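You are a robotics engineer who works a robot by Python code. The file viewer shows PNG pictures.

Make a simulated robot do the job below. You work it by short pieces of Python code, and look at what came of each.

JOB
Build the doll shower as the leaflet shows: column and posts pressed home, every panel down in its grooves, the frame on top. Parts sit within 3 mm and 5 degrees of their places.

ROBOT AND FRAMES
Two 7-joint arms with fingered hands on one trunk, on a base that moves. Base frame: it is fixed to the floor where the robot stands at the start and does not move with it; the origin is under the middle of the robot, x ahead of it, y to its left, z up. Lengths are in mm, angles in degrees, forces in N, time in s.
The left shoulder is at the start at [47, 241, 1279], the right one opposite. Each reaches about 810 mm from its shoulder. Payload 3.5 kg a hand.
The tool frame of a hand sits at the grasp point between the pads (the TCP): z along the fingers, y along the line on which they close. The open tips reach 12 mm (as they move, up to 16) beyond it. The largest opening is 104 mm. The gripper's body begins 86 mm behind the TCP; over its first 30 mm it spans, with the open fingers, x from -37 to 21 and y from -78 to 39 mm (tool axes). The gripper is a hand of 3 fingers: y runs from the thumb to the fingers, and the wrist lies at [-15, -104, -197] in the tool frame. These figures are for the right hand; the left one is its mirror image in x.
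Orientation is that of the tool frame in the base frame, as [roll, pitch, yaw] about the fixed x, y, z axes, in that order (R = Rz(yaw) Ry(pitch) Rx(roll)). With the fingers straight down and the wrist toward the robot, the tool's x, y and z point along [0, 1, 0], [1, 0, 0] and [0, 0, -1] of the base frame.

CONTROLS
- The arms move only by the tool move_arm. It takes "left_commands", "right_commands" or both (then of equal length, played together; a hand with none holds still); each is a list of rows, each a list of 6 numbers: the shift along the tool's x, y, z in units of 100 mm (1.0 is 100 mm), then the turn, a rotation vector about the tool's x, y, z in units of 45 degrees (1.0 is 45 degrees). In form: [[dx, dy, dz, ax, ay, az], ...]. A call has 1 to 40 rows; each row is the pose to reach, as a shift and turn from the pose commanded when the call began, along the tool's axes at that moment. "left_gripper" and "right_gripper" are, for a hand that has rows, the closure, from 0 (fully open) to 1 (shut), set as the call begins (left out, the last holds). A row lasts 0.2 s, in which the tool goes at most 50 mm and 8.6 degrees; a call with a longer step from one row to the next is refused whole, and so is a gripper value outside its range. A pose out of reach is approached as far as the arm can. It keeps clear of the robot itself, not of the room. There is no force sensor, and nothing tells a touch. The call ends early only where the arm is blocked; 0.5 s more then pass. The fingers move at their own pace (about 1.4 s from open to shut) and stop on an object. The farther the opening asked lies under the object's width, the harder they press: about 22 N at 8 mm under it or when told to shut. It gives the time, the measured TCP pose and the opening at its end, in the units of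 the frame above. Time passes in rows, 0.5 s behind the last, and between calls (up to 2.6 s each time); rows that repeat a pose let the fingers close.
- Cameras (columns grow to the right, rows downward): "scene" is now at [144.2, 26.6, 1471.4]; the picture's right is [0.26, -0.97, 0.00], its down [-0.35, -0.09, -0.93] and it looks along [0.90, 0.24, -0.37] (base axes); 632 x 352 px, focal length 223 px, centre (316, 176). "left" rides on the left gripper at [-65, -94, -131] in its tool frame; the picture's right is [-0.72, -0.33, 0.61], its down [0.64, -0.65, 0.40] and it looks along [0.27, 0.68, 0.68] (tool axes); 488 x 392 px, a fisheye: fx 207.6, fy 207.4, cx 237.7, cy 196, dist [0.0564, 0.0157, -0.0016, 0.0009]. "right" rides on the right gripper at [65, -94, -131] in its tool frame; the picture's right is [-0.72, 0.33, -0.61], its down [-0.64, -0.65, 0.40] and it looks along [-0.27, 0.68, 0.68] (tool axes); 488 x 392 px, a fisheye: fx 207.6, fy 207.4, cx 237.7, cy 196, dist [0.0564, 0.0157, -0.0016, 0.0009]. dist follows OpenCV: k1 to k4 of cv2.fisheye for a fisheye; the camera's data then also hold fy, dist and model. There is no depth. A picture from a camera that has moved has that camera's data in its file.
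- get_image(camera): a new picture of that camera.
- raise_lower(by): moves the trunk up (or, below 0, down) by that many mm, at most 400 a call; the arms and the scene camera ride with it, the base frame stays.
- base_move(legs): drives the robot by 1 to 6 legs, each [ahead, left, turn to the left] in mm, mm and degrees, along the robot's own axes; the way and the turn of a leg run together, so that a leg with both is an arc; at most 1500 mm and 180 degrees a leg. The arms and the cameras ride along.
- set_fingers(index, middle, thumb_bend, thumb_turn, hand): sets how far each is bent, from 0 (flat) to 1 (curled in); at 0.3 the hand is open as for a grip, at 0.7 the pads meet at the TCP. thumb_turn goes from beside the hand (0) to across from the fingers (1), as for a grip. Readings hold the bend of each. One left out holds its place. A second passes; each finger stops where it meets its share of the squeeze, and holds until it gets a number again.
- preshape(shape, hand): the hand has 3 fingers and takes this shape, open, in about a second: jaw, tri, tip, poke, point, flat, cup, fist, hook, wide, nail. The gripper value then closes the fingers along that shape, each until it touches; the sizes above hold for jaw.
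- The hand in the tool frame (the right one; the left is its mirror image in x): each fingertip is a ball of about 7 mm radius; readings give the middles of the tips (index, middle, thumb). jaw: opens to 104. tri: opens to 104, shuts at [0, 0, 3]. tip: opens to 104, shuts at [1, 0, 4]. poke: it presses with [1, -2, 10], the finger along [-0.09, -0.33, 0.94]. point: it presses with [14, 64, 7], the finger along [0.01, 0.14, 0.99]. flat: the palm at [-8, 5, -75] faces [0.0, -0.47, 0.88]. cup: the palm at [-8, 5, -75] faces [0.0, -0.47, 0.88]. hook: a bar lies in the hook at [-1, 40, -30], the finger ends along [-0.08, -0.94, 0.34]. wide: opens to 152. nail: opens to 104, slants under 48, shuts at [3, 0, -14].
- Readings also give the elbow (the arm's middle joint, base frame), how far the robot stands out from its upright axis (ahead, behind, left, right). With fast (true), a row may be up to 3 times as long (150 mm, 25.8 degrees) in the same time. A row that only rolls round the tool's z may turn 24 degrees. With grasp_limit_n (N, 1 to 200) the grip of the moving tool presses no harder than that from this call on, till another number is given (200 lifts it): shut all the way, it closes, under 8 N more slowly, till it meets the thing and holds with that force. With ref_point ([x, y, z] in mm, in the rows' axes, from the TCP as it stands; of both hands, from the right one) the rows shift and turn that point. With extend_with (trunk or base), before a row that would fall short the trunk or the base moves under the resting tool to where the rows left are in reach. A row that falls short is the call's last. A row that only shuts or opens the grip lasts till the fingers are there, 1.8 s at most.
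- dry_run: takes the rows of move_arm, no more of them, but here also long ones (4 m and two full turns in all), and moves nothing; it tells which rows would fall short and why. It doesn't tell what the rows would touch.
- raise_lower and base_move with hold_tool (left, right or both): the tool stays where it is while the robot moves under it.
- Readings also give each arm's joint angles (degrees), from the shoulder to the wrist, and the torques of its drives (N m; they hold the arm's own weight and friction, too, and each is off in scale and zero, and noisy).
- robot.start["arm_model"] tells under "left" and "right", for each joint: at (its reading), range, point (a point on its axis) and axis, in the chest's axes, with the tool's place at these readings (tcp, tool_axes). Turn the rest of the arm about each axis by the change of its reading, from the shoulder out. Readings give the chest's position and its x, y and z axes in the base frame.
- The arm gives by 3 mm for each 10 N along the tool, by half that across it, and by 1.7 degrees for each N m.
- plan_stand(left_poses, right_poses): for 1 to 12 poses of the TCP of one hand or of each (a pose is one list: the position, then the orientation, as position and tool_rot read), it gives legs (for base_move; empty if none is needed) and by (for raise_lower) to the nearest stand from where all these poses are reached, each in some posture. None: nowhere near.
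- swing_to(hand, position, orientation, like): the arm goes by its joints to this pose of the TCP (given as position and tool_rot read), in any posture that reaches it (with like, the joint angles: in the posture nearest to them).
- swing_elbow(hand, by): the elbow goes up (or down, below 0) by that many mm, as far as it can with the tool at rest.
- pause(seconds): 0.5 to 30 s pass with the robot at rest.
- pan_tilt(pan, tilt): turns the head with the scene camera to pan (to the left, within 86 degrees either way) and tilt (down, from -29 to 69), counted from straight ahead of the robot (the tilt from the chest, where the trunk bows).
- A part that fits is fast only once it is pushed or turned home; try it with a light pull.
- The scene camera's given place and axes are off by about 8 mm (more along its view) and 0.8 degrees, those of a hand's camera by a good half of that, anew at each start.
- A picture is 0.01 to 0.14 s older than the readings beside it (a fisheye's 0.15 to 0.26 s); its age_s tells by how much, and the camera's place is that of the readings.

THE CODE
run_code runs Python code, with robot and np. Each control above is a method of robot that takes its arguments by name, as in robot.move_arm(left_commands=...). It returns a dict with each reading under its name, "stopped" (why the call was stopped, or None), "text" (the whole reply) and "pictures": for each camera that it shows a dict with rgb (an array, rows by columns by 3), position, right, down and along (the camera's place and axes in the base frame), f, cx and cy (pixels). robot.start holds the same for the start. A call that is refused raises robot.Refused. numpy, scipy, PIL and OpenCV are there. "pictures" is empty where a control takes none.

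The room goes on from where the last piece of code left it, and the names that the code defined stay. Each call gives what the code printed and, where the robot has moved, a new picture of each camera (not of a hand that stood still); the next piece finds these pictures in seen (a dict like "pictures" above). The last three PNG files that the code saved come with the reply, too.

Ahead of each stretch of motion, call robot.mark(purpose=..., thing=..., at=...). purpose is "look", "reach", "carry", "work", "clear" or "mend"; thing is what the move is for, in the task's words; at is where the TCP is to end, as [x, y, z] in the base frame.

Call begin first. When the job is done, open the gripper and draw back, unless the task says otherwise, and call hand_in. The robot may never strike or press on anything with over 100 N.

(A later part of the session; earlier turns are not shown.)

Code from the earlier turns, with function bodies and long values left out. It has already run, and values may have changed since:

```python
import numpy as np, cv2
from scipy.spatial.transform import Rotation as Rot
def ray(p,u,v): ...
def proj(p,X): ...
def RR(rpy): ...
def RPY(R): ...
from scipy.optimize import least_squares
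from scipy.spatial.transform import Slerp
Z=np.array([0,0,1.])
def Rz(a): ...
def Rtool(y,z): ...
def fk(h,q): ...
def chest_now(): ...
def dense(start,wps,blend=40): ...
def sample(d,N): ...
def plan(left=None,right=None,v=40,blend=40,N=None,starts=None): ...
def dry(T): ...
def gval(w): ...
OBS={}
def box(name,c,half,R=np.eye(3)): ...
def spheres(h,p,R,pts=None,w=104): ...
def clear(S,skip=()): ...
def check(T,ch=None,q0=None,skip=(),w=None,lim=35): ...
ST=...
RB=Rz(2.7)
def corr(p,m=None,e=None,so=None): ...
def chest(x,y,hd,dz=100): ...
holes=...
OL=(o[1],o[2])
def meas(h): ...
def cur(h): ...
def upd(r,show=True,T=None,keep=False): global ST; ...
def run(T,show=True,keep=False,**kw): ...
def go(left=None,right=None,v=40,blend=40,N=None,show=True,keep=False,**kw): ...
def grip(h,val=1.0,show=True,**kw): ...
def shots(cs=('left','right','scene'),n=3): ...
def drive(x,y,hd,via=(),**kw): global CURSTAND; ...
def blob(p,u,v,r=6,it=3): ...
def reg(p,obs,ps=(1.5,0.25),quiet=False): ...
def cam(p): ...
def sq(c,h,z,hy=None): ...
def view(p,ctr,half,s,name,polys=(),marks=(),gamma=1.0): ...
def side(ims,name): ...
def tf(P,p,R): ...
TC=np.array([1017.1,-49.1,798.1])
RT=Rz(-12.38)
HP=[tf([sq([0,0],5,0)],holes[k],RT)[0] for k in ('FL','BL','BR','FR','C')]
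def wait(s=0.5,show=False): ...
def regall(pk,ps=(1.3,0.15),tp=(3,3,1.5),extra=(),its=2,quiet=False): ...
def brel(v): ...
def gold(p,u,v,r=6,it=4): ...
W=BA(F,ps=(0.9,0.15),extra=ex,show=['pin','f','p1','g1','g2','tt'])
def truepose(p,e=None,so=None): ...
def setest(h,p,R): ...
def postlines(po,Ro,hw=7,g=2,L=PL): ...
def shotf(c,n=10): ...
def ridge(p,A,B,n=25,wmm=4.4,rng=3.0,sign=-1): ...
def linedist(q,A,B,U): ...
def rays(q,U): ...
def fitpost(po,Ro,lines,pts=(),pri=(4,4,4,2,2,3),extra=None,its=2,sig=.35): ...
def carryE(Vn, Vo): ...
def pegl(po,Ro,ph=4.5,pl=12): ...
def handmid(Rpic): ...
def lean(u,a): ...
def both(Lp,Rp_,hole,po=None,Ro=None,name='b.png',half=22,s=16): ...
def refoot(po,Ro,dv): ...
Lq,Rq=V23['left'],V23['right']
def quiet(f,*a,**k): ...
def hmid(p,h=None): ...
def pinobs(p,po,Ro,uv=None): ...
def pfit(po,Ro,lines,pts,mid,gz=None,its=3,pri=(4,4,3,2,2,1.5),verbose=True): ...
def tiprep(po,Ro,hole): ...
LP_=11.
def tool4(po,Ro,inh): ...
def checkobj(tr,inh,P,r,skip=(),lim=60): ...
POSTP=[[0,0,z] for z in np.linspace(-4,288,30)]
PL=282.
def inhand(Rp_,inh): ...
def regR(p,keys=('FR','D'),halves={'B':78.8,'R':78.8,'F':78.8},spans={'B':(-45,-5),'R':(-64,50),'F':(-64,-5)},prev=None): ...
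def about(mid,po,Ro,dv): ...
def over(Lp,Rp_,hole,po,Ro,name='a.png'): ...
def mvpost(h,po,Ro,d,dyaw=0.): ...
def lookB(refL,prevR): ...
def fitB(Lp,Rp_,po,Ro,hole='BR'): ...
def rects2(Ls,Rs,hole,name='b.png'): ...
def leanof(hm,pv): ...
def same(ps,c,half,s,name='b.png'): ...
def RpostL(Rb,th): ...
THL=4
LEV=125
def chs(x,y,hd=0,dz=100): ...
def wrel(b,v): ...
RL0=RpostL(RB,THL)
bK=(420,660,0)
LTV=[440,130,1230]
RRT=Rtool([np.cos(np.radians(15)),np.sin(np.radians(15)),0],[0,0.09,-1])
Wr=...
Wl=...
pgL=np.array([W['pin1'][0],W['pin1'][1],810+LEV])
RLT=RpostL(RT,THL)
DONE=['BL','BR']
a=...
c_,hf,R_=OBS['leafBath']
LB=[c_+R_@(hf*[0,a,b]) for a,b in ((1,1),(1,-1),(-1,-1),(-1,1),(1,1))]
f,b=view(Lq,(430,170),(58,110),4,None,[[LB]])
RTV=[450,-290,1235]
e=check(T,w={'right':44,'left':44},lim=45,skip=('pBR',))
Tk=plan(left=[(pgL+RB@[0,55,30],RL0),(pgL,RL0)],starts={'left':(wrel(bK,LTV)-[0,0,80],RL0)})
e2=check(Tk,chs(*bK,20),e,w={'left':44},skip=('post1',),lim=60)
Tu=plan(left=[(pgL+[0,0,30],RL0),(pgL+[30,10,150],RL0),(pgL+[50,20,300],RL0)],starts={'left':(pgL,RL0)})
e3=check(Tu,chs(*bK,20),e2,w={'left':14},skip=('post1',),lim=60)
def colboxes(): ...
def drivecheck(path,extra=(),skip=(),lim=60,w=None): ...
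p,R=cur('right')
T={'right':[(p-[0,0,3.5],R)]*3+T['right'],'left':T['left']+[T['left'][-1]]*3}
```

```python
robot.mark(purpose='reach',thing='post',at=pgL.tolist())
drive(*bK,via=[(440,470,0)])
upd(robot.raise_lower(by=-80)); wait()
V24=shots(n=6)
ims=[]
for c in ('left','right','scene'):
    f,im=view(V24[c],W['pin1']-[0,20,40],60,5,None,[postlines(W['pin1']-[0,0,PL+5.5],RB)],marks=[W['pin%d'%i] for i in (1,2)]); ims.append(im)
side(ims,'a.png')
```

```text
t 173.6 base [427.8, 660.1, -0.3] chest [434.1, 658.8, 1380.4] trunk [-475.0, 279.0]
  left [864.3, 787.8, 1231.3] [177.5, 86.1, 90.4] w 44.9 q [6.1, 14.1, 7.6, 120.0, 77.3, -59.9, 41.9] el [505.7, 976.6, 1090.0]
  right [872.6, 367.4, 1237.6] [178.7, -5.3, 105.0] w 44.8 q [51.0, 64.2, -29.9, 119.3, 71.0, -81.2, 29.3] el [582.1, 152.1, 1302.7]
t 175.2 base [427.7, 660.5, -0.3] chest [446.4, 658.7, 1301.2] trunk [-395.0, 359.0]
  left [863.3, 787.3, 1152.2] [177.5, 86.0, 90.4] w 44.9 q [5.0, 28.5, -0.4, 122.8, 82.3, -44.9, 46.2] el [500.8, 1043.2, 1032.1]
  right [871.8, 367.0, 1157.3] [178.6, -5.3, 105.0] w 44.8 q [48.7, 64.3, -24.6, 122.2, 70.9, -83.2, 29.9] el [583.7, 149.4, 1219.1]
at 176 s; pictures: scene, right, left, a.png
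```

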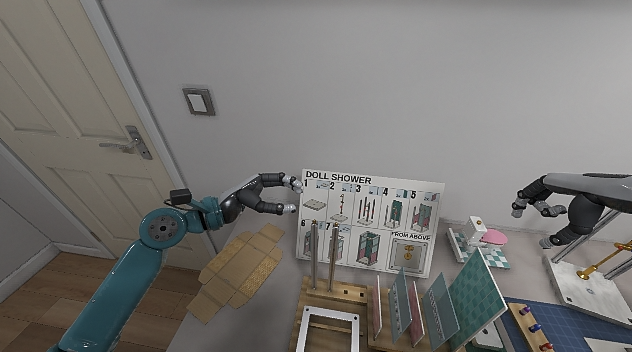

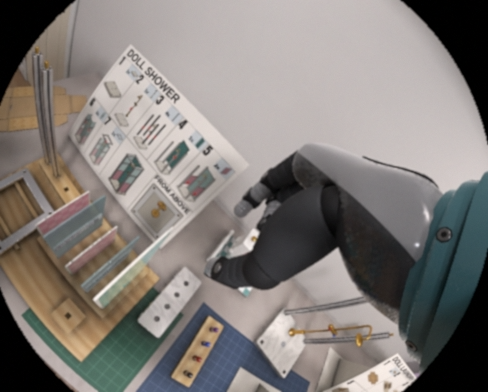

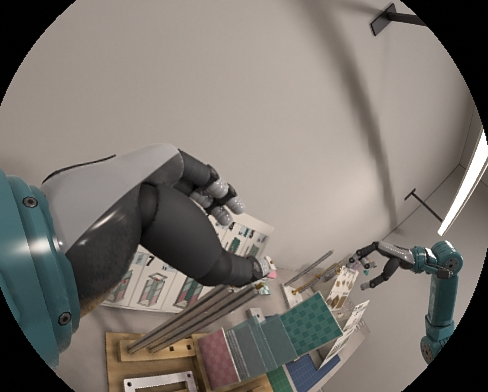

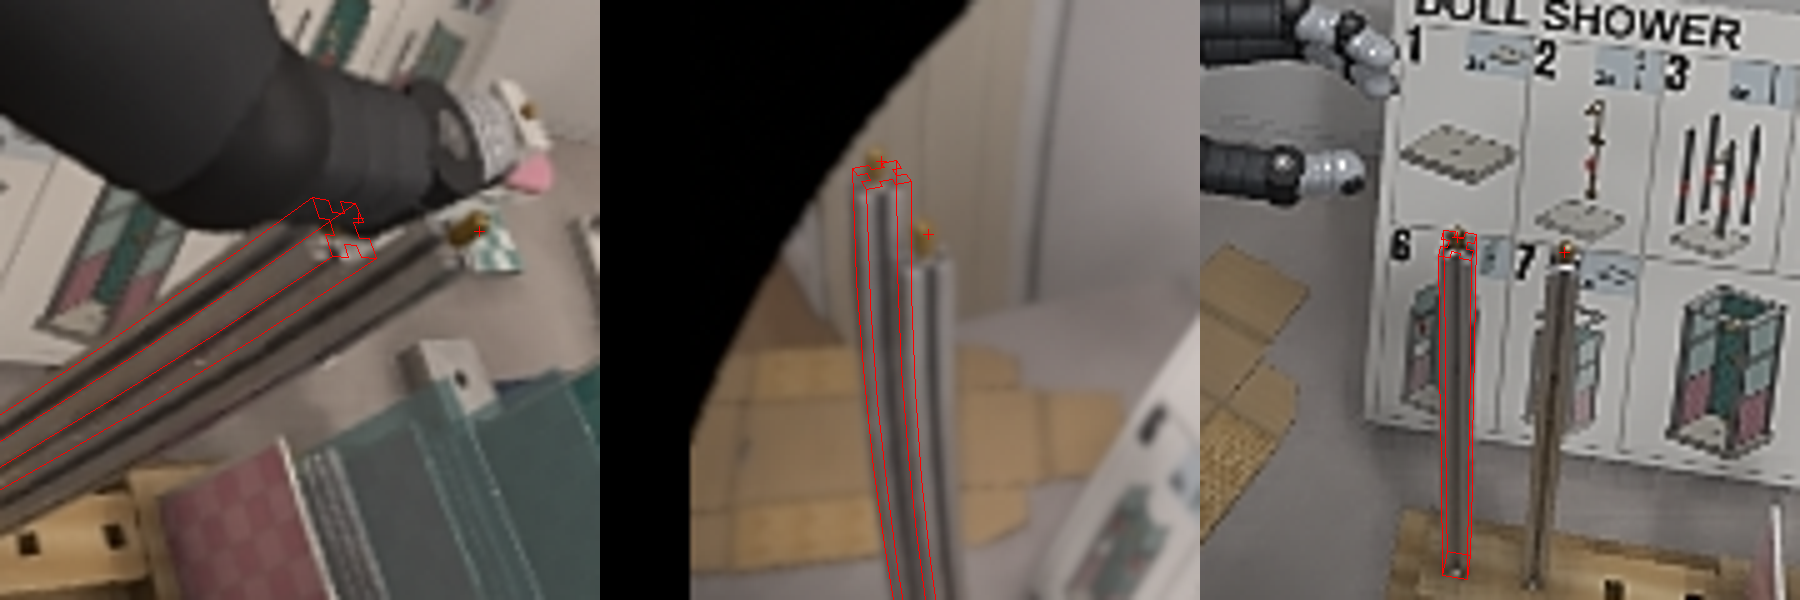

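```python
T=plan(left=[(pgL+RB@[2,42,60],RL0),(pgL+RB@[2,22,0],RL0)],v=42); check(T,w={'left':44},lim=50); run(T); wait()
V25={c:shotf(c,6) for c in ('left','scene')}; Lp=V25['left']; print(Lp['tips']['left'])
P1o=np.array([*W['pin1'][:2],810.]); P2o=np.array([*W['pin2'][:2],810.])
f,a=view(Lp,(260,200),(150,160),4,None,[postlines(P1o,RB),postlines(P2o,RB)],marks=[W['pin1'],W['pin2']]); a.save('a.png')
```

```text
left rows 8 ikerr 0.0 limit margin (22, 4) q [-1.0, 12.0, -2.0, 87.0, 105.0, -49.0, -11.0] elbow [ 471.8  958.5 1002.7] {'post1': (16, 'thumb', 7)}
    left meas-cmd [-1.6 -0.8 -1.5] [-0.1, -0.17, 0.19]
t 177.7 base [427.8, 660.5, -0.3] chest [446.7, 659.0, 1301.4] trunk [-395.0, 359.0]
  left [855.1, 762.7, 933.5] [177.5, 86.1, 90.4] w 44.9 q [-1.4, 12.4, -3.1, 86.9, 106.2, -47.6, -11.7] el [467.7, 961.1, 1003.7]
  right [870.9, 367.4, 1156.3] [178.7, -5.3, 105.0] w 44.8 q [48.6, 64.2, -24.7, 122.1, 70.8, -83.1, 29.9] el [583.7, 149.4, 1219.1]
[[ -5.9  30.4   3.8]
 [ 10.6  29.5   3.6]
 [  0.4 -31.    2.8]]
at 178 s; pictures: scene, left, a.png
```

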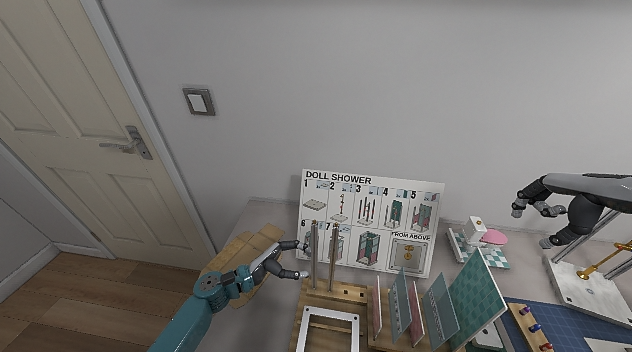

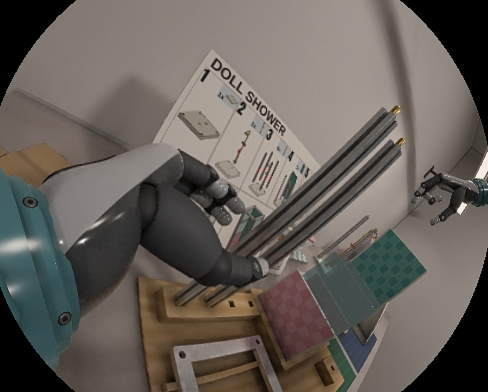

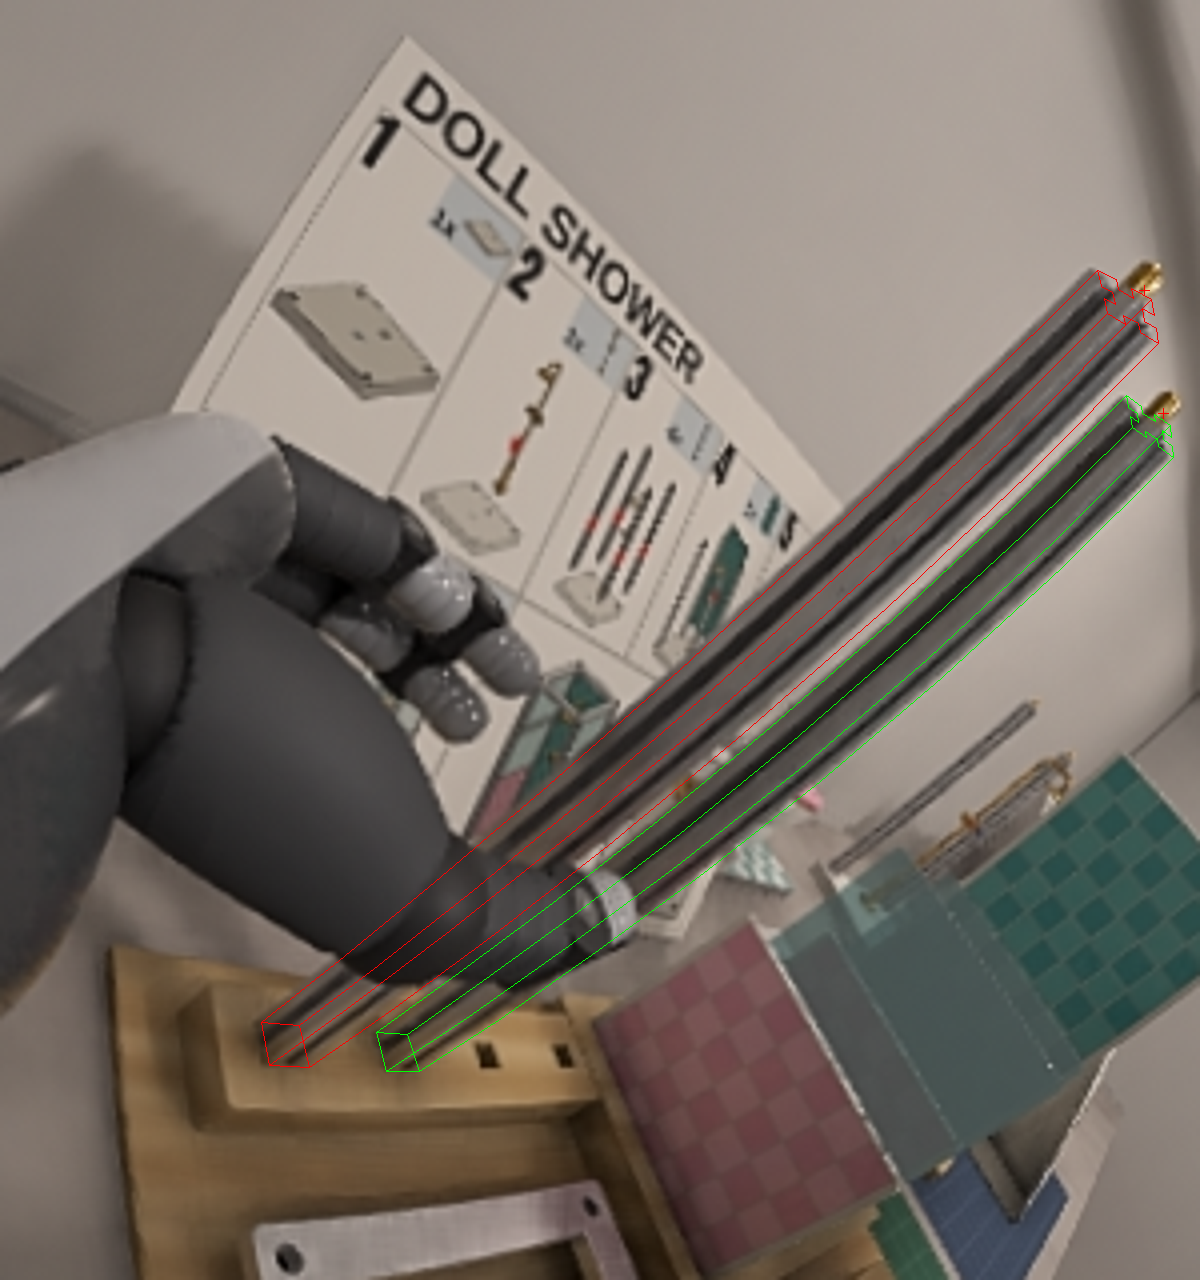

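```python
def reglines(p,lines,obs=(),ps=(3,.15),its=3,sig=.4,verbose=True):
    for it in range(its):
        Ls=[]; q0=corr(p); A0=np.stack([q0['right'],q0['down'],q0['along']],1)
        for a,b,n in lines:
            U=ridge(p,np.array(a,float),np.array(b,float),n,rng=3.5 if it==0 else 1.8)
            if len(U)>2: Ls.append((a,b,rays(q0,U)@A0))
        def res(e):
            q=corr(p,None,e); A=np.stack([q['right'],q['down'],q['along']],1)
            return np.concatenate([(proj(q,X)-o[1:3])/(o[3] if len(o)>3 else .35) for X,o in obs]+[linedist(q,a,b,d@A.T)/(sig*np.sqrt(len(d)/4)) for a,b,d in Ls]+[e/np.array([ps[0]]*3+[ps[1]]*3)])
        s=least_squares(res,p.get('E',np.zeros(6)),loss='soft_l1',f_scale=1.5); p['E']=s.x
    if verbose: print('E',np.round(s.x,2).tolist(),'res',np.round(s.fun[:-6],1).tolist())
def grooves(po,Ro,faces,spans): return [(po+Ro@[7*f[0],7*f[1],a],po+Ro@[7*f[0],7*f[1],b],n) for f in faces for a,b,n in spans]
obs=[(W['pin%d'%i],gold(Lp,*(proj(cam(Lp),W['pin%d'%i])+[0,-2.5]),8)) for i in (1,2)]
reg(Lp,obs,ps=(3,.15))
reglines(Lp,grooves(P1o,RB,[(0,1),(-1,0)],[(150,275,8),(5,35,4)])+grooves(P2o,RB,[(0,1),(-1,0)],[(150,275,8),(5,40,4)]),obs)
pt,Rt_=truepose(Lp); print(pt-meas('left')[0],'post axis in tool',Rt_.T@(pgL-pt),np.round(Rt_.T@RB,3).tolist())
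f,a=view(Lp,(380,135),(40,45),9,None,[postlines(P1o,RB),postlines(P2o,RB)],marks=[W['pin1'],W['pin2']]); f,b=view(Lp,(205,295),(45,45),9,None,[postlines(P1o,RB),postlines(P2o,RB)]); side([a,b],'a.png')
```

```text
reg left [2.64, 0.86, 3.0, 0.01, 0.02, -0.02] res [-0.3, 0.9, 0.4, -1.0]
E [3.02, 0.31, 3.64, 0.03, 0.01, 0.02] res [0.4, 1.6, 1.0, -0.1, -0.4, 0.1, -0.1, -0.3, 0.1, 0.2, 0.2, 0.8, -0.1, 0.1, 0.1, 0.5, -0.3, 0.2, -0.0, -0.0, 0.2, 0.1, 0.3, -0.3, -0.1, 0.2, -0.2, -0.3, 0.2, 0.0, 0.0, -0.1, -0.1, 0.0, 0.1, 0.7, -2.0, 0.1, 0.0, 0.1, 0.2, 0.1, 0.2, 0.2, 0.2, 0.2, 0.2, 0.2, 0.0, 0.2, 0.1, 0.4]
[ 1.6 -4.4  0.8] post axis in tool [-1.6 -1.8 16.7] [[0.003, 0.07, -0.998], [1.0, 0.003, 0.004], [0.004, -0.998, -0.07]]
at 178 s; pictures: a.png
```

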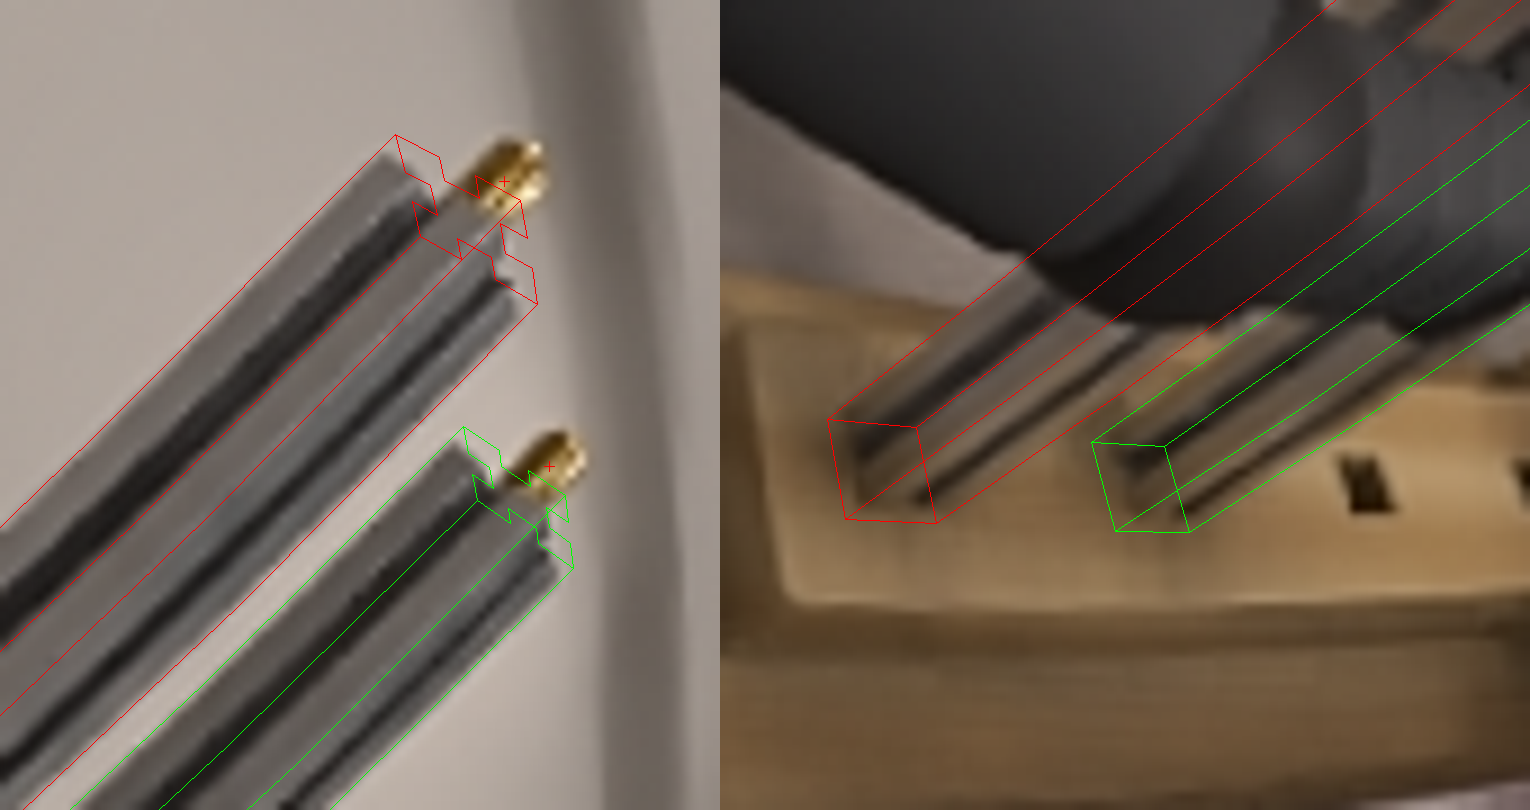

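```python
PL=280.; P1o[2]=P2o[2]=811.5
fa_,a=view(Lp,(380,135),(40,45),9,None); fb_,b=view(Lp,(205,295),(45,45),9,None)
print([k for k in W if k.startswith('f')],{k:W[k] for k in W if k.startswith('f')})
obs=[(P1o+RB@[7,7,PL],fa_(385,155)+(.6,)),(P1o+RB@[-7,-7,PL],fa_(516,312)+(.6,)),(P2o+RB@[7,7,PL],fa_(455,443)+(.6,)),(P2o+RB@[-7,-7,PL],fa_(560,572)+(.6,)),
     (P1o+RB@[0,5.5,0],fb_(858-720,468)+(.9,)),(P1o+RB@[-6,0,0],fb_(918-720,500)+(.9,)),(P2o+RB@[-6,0,0],fb_(1175-720,514)+(.9,))]
Lp.pop('E',None); q=cam(Lp)
for k in W:
    if k.startswith('f'):
        u,v=proj(q,W[k])
        if 170<u<270 and 335<v<365: print(k,u,v); obs.append((W[k],blob(Lp,u,v,5.5,5)[:3]+(.5,)))
reglines(Lp,grooves(P1o,RB,[(0,1),(-1,0)],[(150,275,8),(5,35,4)])+grooves(P2o,RB,[(0,1),(-1,0)],[(150,275,8),(5,40,4)]),obs)
pt,Rt_=truepose(Lp); print(pt-meas('left')[0],'post axis in tool',Rt_.T@(pgL-pt))
f,a=view(Lp,(380,135),(40,45),9,None,[postlines(P1o,RB,L=PL),postlines(P2o,RB,L=PL)],marks=[W['pin1'],W['pin2']]); f,b=view(Lp,(215,320),(55,45),9,None,[postlines(P1o,RB,L=PL),postlines(P2o,RB,L=PL)],marks=[o[0] for o in obs[7:]]); side([a,b],'a.png')
```

```text
['fBL', 'fBR', 'fFR', 'fFL'] {'fBL': array([794. , 748.1, 808.5]), 'fBR': array([799.9, 620.1, 808.7]), 'fFR': array([671.3, 614.7, 808.9]), 'fFL': array([666.4, 742.6, 809.2])}
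fBL 184.38675520531936 353.45241334132805
fBR 258.4160492051092 340.0011390032314
E [2.06, 0.79, 1.81, 0.06, -0.1, 0.01] res [-0.2, -0.8, 1.7, 1.1, -0.3, -1.0, 0.5, 1.0, 1.0, -1.4, -0.9, 0.2, -0.7, -0.0, 0.8, -0.6, -10.8, 5.3, -1.1, -0.4, -0.5, -0.4, -0.2, -0.2, -0.1, 0.7, -0.5, -0.1, -0.4, -0.4, -0.0, -0.0, -0.2, 0.2, 0.0, 0.0, 0.2, -0.5, 0.1, -0.1, -0.4, -0.7, 0.1, 0.2, -0.1, -0.0, 0.2, 0.2, 0.0, 0.9, -0.1, 0.6, -0.0, 0.3, 0.4, 0.3, 0.4, 0.3, 0.3, 0.5, 0.3, 0.2, 0.4, 0.3, 0.5, 0.3]
[ 0.4 -2.6  0.2] post axis in tool [-2.3 -0.8 18.6]
at 178 s; pictures: a.png
```

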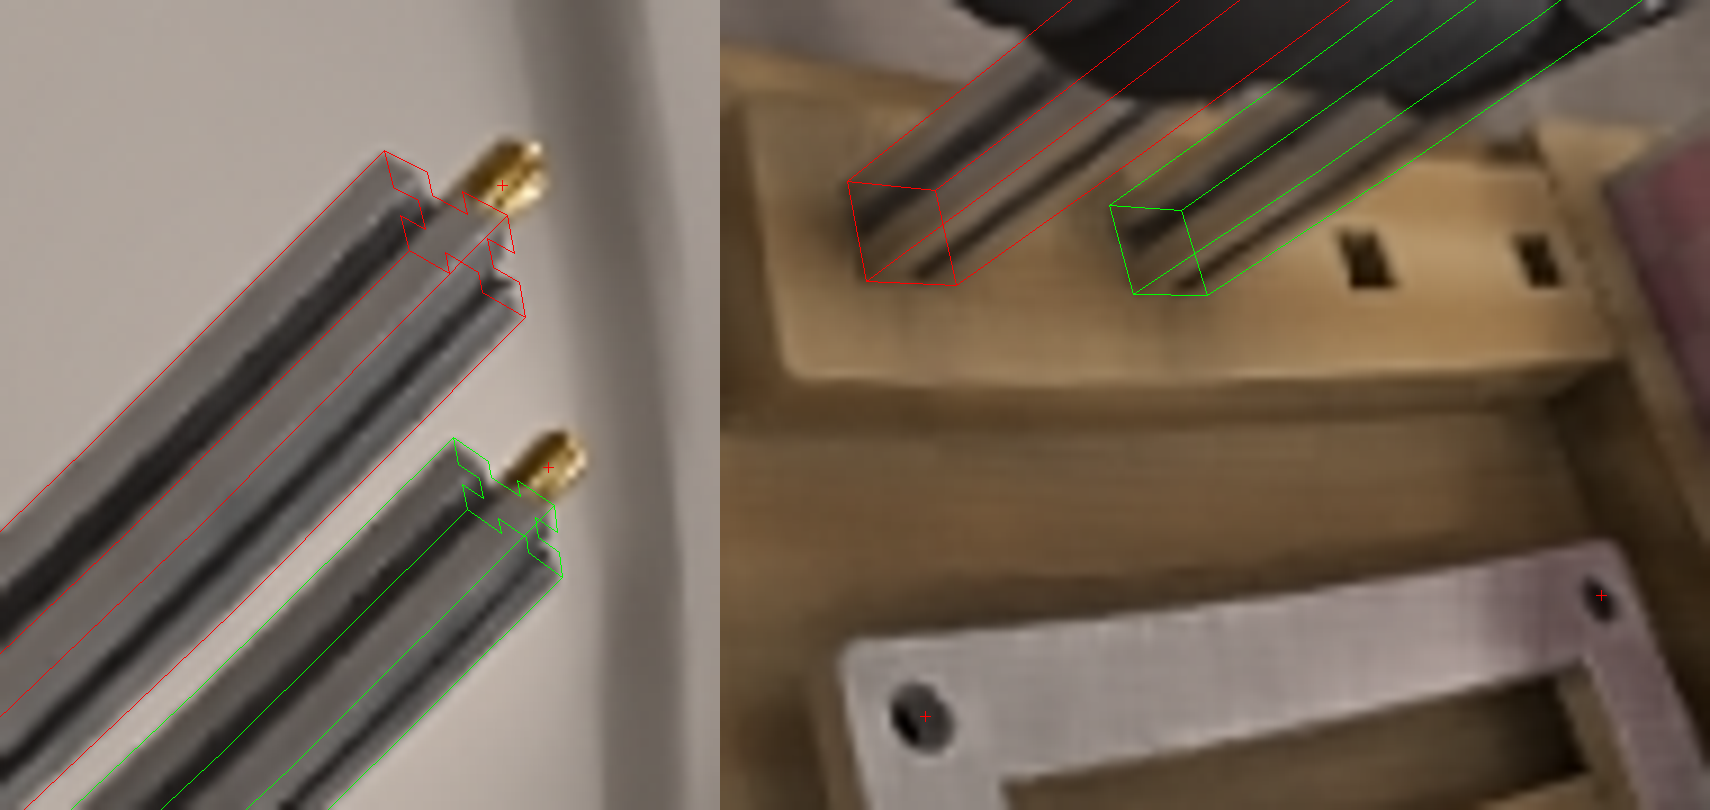

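```python
p,R=cur('left'); tgt=p+R@[0,1.0,15.3]
go(left=[(tgt,R)],N=3,keep=True,show=False,left_gripper=gval(34))
grip('left',1.0,grasp_limit_n=16); wait()
print(ST['left_fingertips'],ST['left_gripper_width'])
Lg1=shotf('left',6); Lg1['E']=carryE(Lg1,Lp)
f,a=view(Lg1,(280,205),(130,125),5,'a.png',[postlines(P1o,RB,L=PL)])
```

```text
left meas-cmd [1.3 0.8 0.1] [0.03, -0.12, 0.13]
t 181.0 base [427.8, 660.5, -0.3] chest [446.8, 658.8, 1301.0] trunk [-395.0, 359.0]
  left [858.7, 748.6, 933.1] [177.5, 86.0, 90.4] w 8.4 q [-0.5, 13.6, -7.4, 86.5, 108.4, -43.6, -12.8] el [475.3, 964.3, 1004.7]
  right [870.9, 367.2, 1156.1] [178.7, -5.3, 105.0] w 44.8 q [48.7, 64.2, -24.6, 122.1, 70.9, -83.1, 29.9] el [583.7, 149.4, 1219.1]
[[-5.9, 8.5, 4.2], [11.4, 8.8, 4.4], [-0.2, -13.6, 3.5]] 8.3
at 181 s; pictures: scene, left, a.png
```

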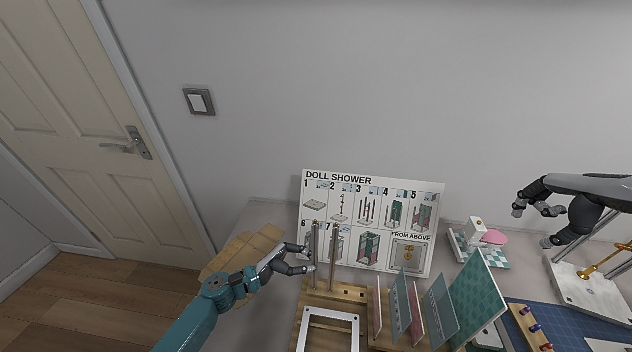

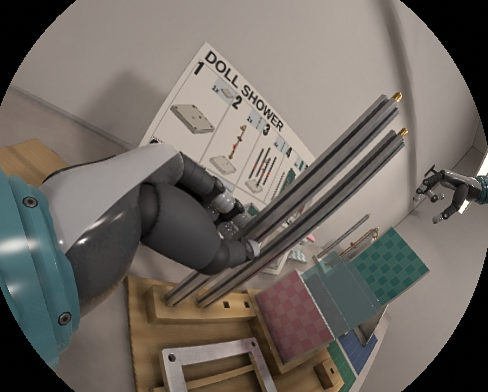

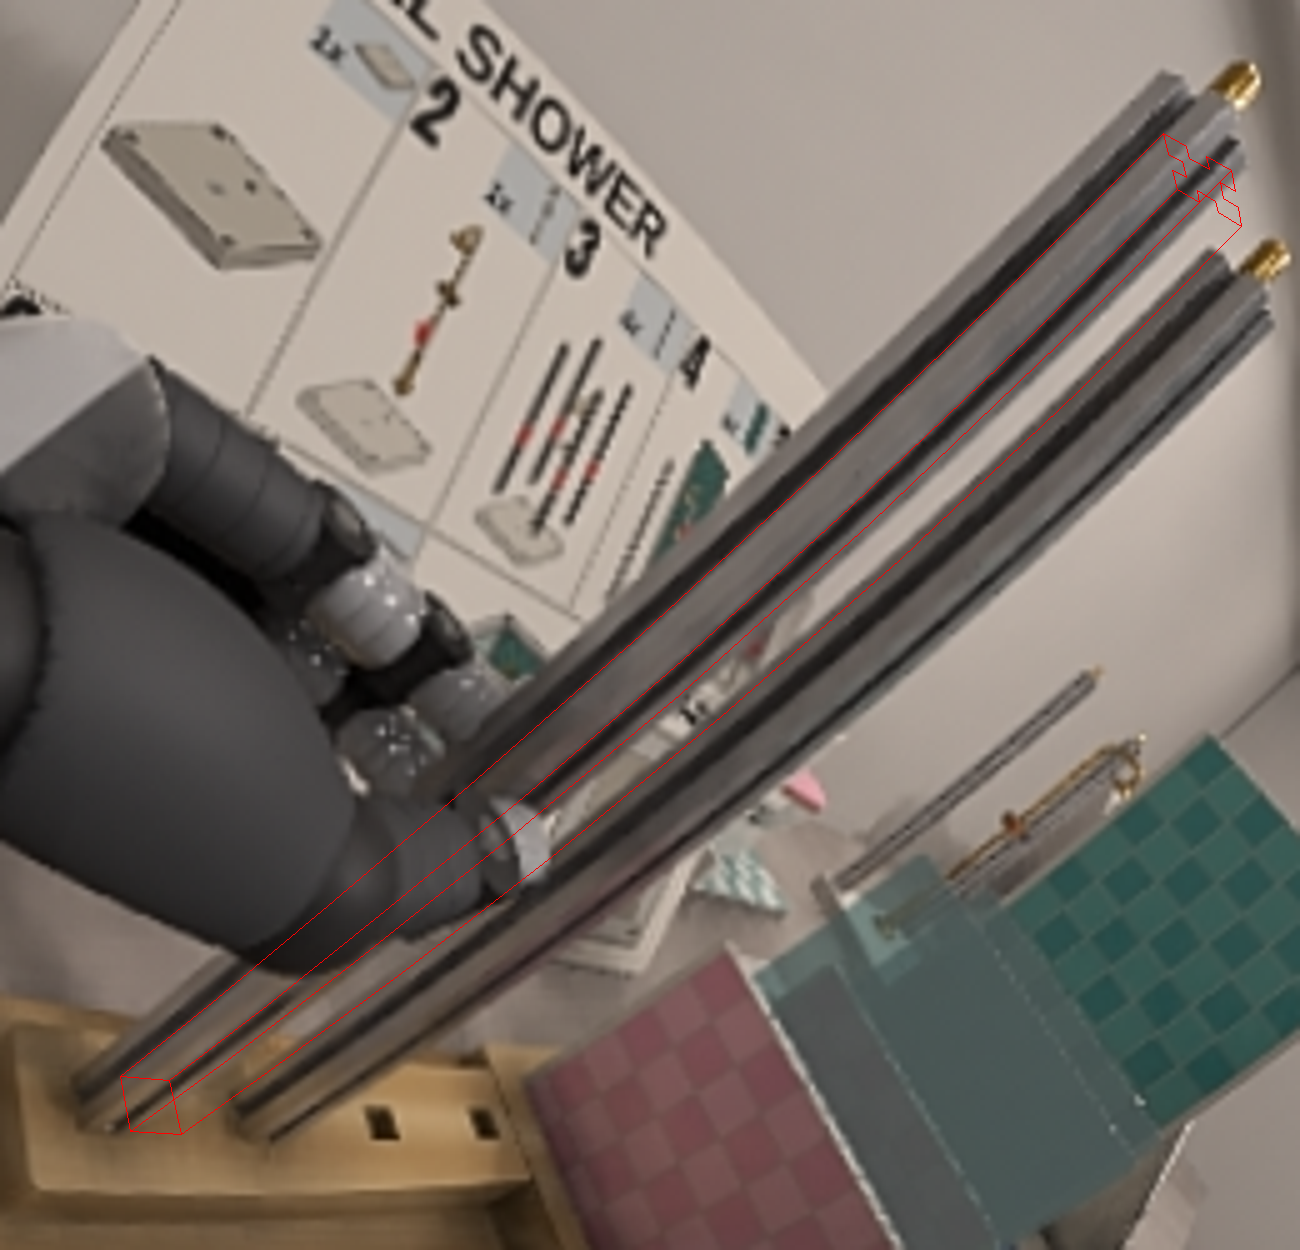

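```python
Lg1['E']=Lp['E'].copy(); pt,Rt_=truepose(Lg1); INHL=(Rt_.T@(P1o-pt),Rt_.T@RB); print(INHL[0])
p,R=cur('left')
robot.mark(purpose='carry',thing='post',at=(holes['FR']+[0,0,LEV]).tolist())
tr=[(p+[0,0,k],R) for k in (3,9,18)]+sample(dense((p+[0,0,18],R),[(p+[3,2,55],R),(p+[25,10,160],R),(p+[45,15,315],R)],40),10)
OBS.pop('post1',None); check({'left':tr},w={'left':9},lim=50)
run({'left':tr}); wait()
Lg2=shotf('left',6); print(ST['left_fingertips'],ST['left_gripper_width'])
po,Ro=inhand(Lg2,INHL); f,a=view(Lg2,(280,205),(130,125),4,'a.png',[postlines(po,Ro,L=PL),[],pegl(po,Ro,4.5,11)])
drivecheck([(428,470,0),(430,120,0),(466,0,0)],[(po+Ro@np.array(x,float),8,'post') for x in POSTP])
```

```text
[121.2  -3.9  13. ]
left rows 13 ikerr 0.0 limit margin (22, 4) q [27.0, 36.0, -12.0, 122.0, 72.0, -45.0, 72.0] elbow [ 592.4 1070.3 1083.2] {'post2': (32, 'finger', 0)}
    left meas-cmd [1.4 3.3 0.7] [0.03, -0.12, 0.13]
t 184.4 base [427.8, 660.5, -0.3] chest [446.8, 658.8, 1301.0] trunk [-395.0, 359.0]
  left [903.8, 766.1, 1248.7] [177.5, 86.0, 90.4] w 7.8 q [27.2, 34.6, -10.6, 122.1, 72.1, -46.1, 71.3] el [592.6, 1066.7, 1080.5]
  right [870.9, 367.3, 1156.1] [178.7, -5.3, 105.0] w 44.8 q [48.7, 64.2, -24.6, 122.1, 70.9, -83.1, 29.9] el [583.7, 149.4, 1219.1]
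[[-5.9, 8.5, 4.2], [12.1, 8.7, 4.1], [-0.8, -14.8, 2.9]] 7.8
drive {'teal': (46, 'lforearm', [466.0, 0.0]), 'post2': (32, 'post', [428.0, 587.0])}
at 185 s; pictures: scene, left, a.png
```

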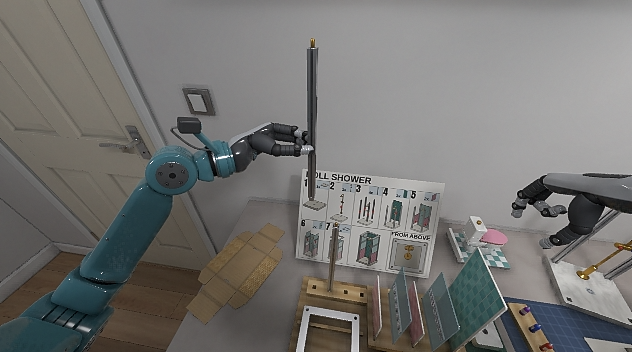

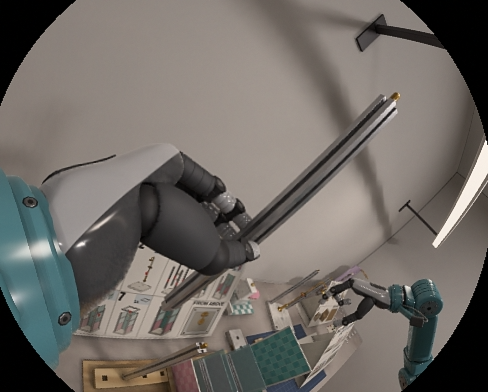

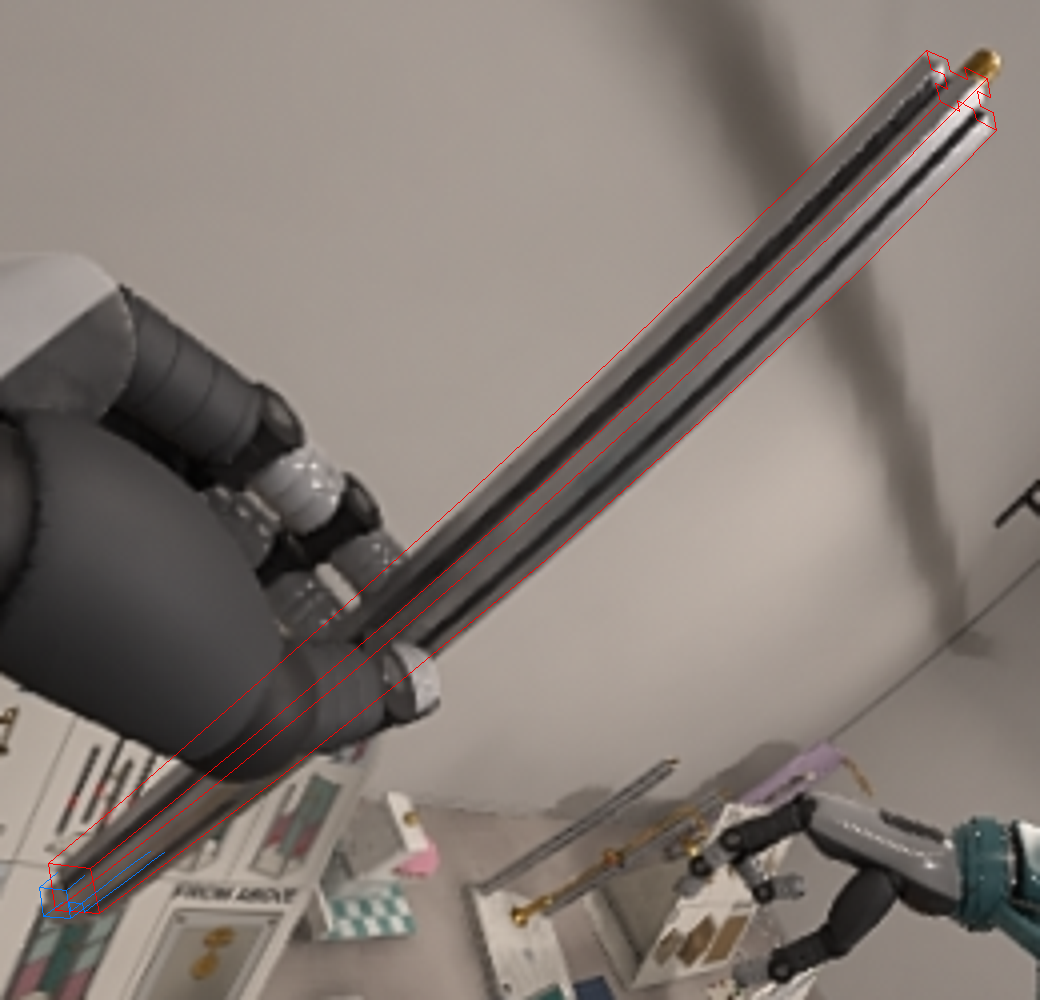

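```python
drivecheck([(436,200,0),(466,0,0)],[(po+Ro@np.array(x,float),8,'post') for x in POSTP])
drive(466,0,0,via=[(436,200,0)]); wait()
V26={c:shotf(c,6) for c in ('left','right','scene')}; print(ST['left_fingertips'])
Lq,Rq=V26['left'],V26['right']
f,a=view(Lq,TC,50,8,None,[[],HP]); f,b=view(Rq,TC,50,8,None,[[],HP]); side([a,b],'a.png')
```

```text
drive {'teal': (45, 'lforearm', [461.0, 36.0]), 'post2': (33, 'post', [429.0, 590.0])}
t 189.2 base [468.9, 3.8, 0.5] chest [491.2, 4.3, 1300.8] trunk [-394.0, 360.0]
  left [946.3, 112.8, 1248.0] [179.2, 85.9, 92.6] w 7.7 q [27.1, 34.5, -10.6, 122.1, 72.1, -46.0, 71.2] el [633.8, 415.4, 1077.1]
  right [918.8, -284.7, 1156.2] [178.7, -5.3, 105.4] w 44.8 q [48.7, 64.2, -24.7, 122.1, 70.9, -83.2, 29.9] el [634.0, -502.6, 1216.3]
[[-7.0, 8.7, 3.9], [10.4, 9.1, 5.0], [-0.8, -14.8, 2.9]]
at 190 s; pictures: scene, right, left, a.png
```

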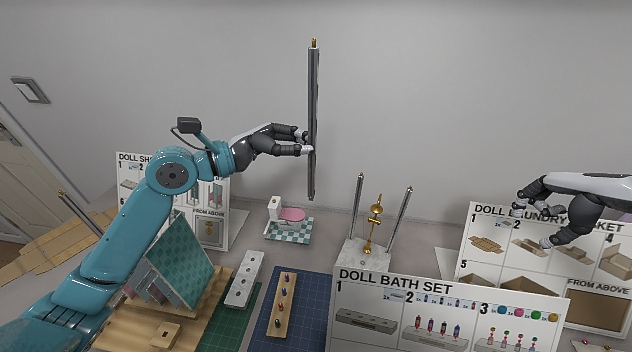

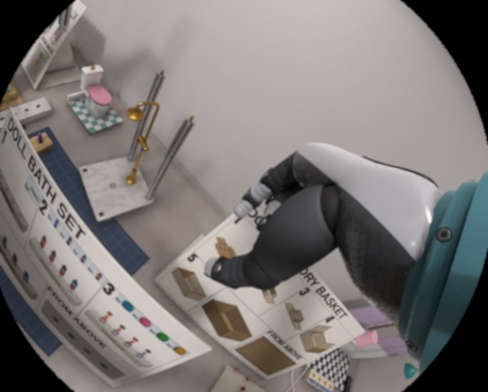

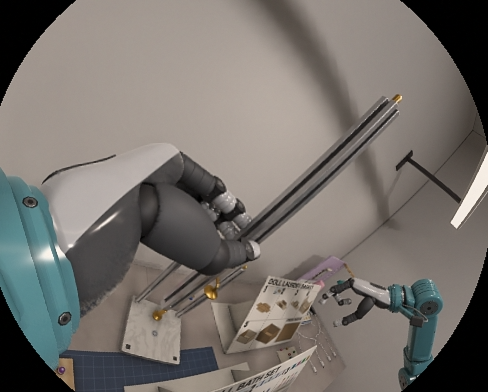

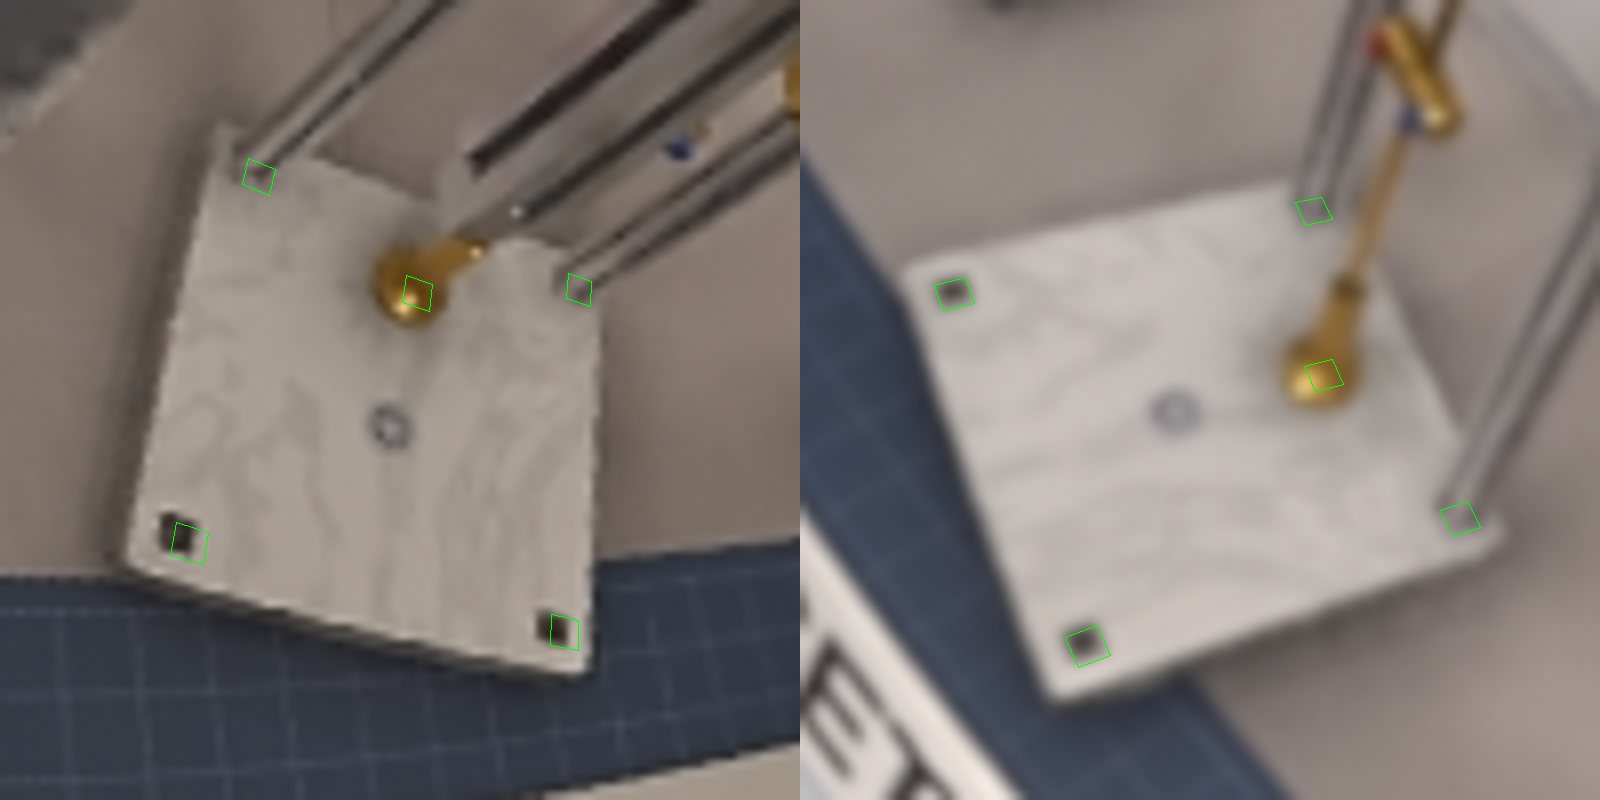

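```python
regall([(Lq,('FL','FR','D')),(Rq,('FL','FR','D'))],ps=(1.8,.12),tp=(1.2,1.2,1.),its=3); colboxes()
def corner_obs(p,po,Ro):
    return []
def fitL(p,po,Ro,verbose=True,dark=True,pri=(3,3,3,1.5,1.5,2),its=3,lowspan=(4,38,5)):
    pt,Rt_=truepose(p); t=p['tips']['left']; mid=pt+Rt_@(((t[0]+t[1])/2+t[2])/2)
    for it in range(its):
        X=po+Ro[:,2]*(PL+8.3); g=gold(p,*proj(cam(p),X),8); pts=[([0,0,PL+PINL],g[:3]+(.4,))]
        lines=[(p,7*np.array([f[0],f[1],0.])+[0,0,a],7*np.array([f[0],f[1],0.])+[0,0,b],n) for f in ((0,1),(-1,0)) for a,b,n in ((150,272,10),lowspan)]
        (po,Ro),txt=quiet(fitpost,po,Ro,lines,pts,pri=pri,extra=lambda pp,R:(R.T@(mid-pp))[:2]/[.7,1.],its=1)
    if verbose: print(txt.strip()[:500])
    return po,Ro
PINL=8.3
# calibrate the pin centroid height on the picture with the post in the holder
g=gold(Lp,*proj(cam(Lp),P1o+[0,0,PL+8]),8); o,dv=ray(cam(Lp),*g[1:3]); t=((P1o-o)[:2]@dv[:2])/(dv[:2]@dv[:2]); PINL=(o+t*dv-P1o)[2]-PL; print('PINL',PINL)
po,Ro=fitL(Lq,*inhand(Lq,INHL)); pt,Rt_=truepose(Lq); INH2=(Rt_.T@(po-pt),Rt_.T@Ro); print(INH2[0],RPY(INHL[1].T@INH2[1]))
f,a=view(Lq,po+Ro[:,2]*10,25,12,None,[postlines(po,Ro,L=PL),[],pegl(po,Ro,4.5,11)]); f,b=view(Lq,po+Ro[:,2]*PL,25,12,None,[postlines(po,Ro,L=PL)]); f,c=view(V26['scene'],po+Ro[:,2]*140,(25,90),4,None,[postlines(po,Ro,L=PL),[],pegl(po,Ro,4.5,11)]); side([a,b,c],'a.png')
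setest('left',pt,Rt_); INHL=INH2
Rl_=lean([1,1],6.5)@RT; tipT=holes['FR']+RT@[-1,-1,7]
Wl=[tool4(TC+RT@[-72,85,170],RT,INHL),tool4(TC+RT@[-72,45,55],RT,INHL),tool4(TC+RT@[-70,-25,35],lean([0,1],3)@RT,INHL),tool4(tipT+LP_*Rl_[:,2],Rl_,INHL)]
T=plan(left=Wl,v=38); check(T,w={'left':9},lim=50); checkobj(T['left'],INHL,POSTP,8); dry(T);
```

```text
tray [1019.3  -44.9  798.1] -13.13 E [1.1, 1.9, 0.6, -0.0, 0.0, -0.1, 0.8, 0.0, -0.3, 0.0, 0.0, 0.0] res [0.8, 0.4, -0.7, -0.5, 0.1, 0.3, 0.5, -0.8, -0.1, 0.9, -0.6, -0.1]
PINL 7.558352962288154
fit res [0.1, 0.2, -0.2, -0.1, -0.1, -0.2, 0.1, 0.1, 0.4, 1.0, 0.7, 1.1, 0.7, -0.2, -0.1, 0.0, 0.1, 0.5, 0.3, 0.1, 0.1, 0.1, -0.2, -0.8, -0.7, -1.0, -1.3, 0.3, -0.9, -0.2, -0.3, -0.4, -2.2, -0.8, -0.2, 0.3, 0.3, 0.3, 0.2, 0.3] sd [1.14, 1.46, 1.64, 0.62, 0.48, 1.69]
[119.7  -4.    7.7] [1.8 1.  2.5]
left rows 14 ikerr 0.0 limit margin (19, 2) q [31.0, -4.0, -25.0, 42.0, 117.0, -52.0, -24.0] elbow [ 670.3  215.4 1044.5] {'bottles': (31, 'wrist', 13), 'teal': (12, 'forearm', 3), 'coltube': (44, 'finger', 13), 'colhead': (40, 'finger', 8), 'mixer': (26, 'finger', 13)}
object {'table': (23, 13), 'tray': (6, 13), 'leafFoot': (45, 13), 'colhead': (20, 12)}
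every row is in reach
left fingertips at the last pose, as now bent (base frame): [[966.0, -87.0, 943.0], [965.0, -88.0, 926.0], [942.0, -80.0, 937.0]]
at 190 s; pictures: scene, a.png
```

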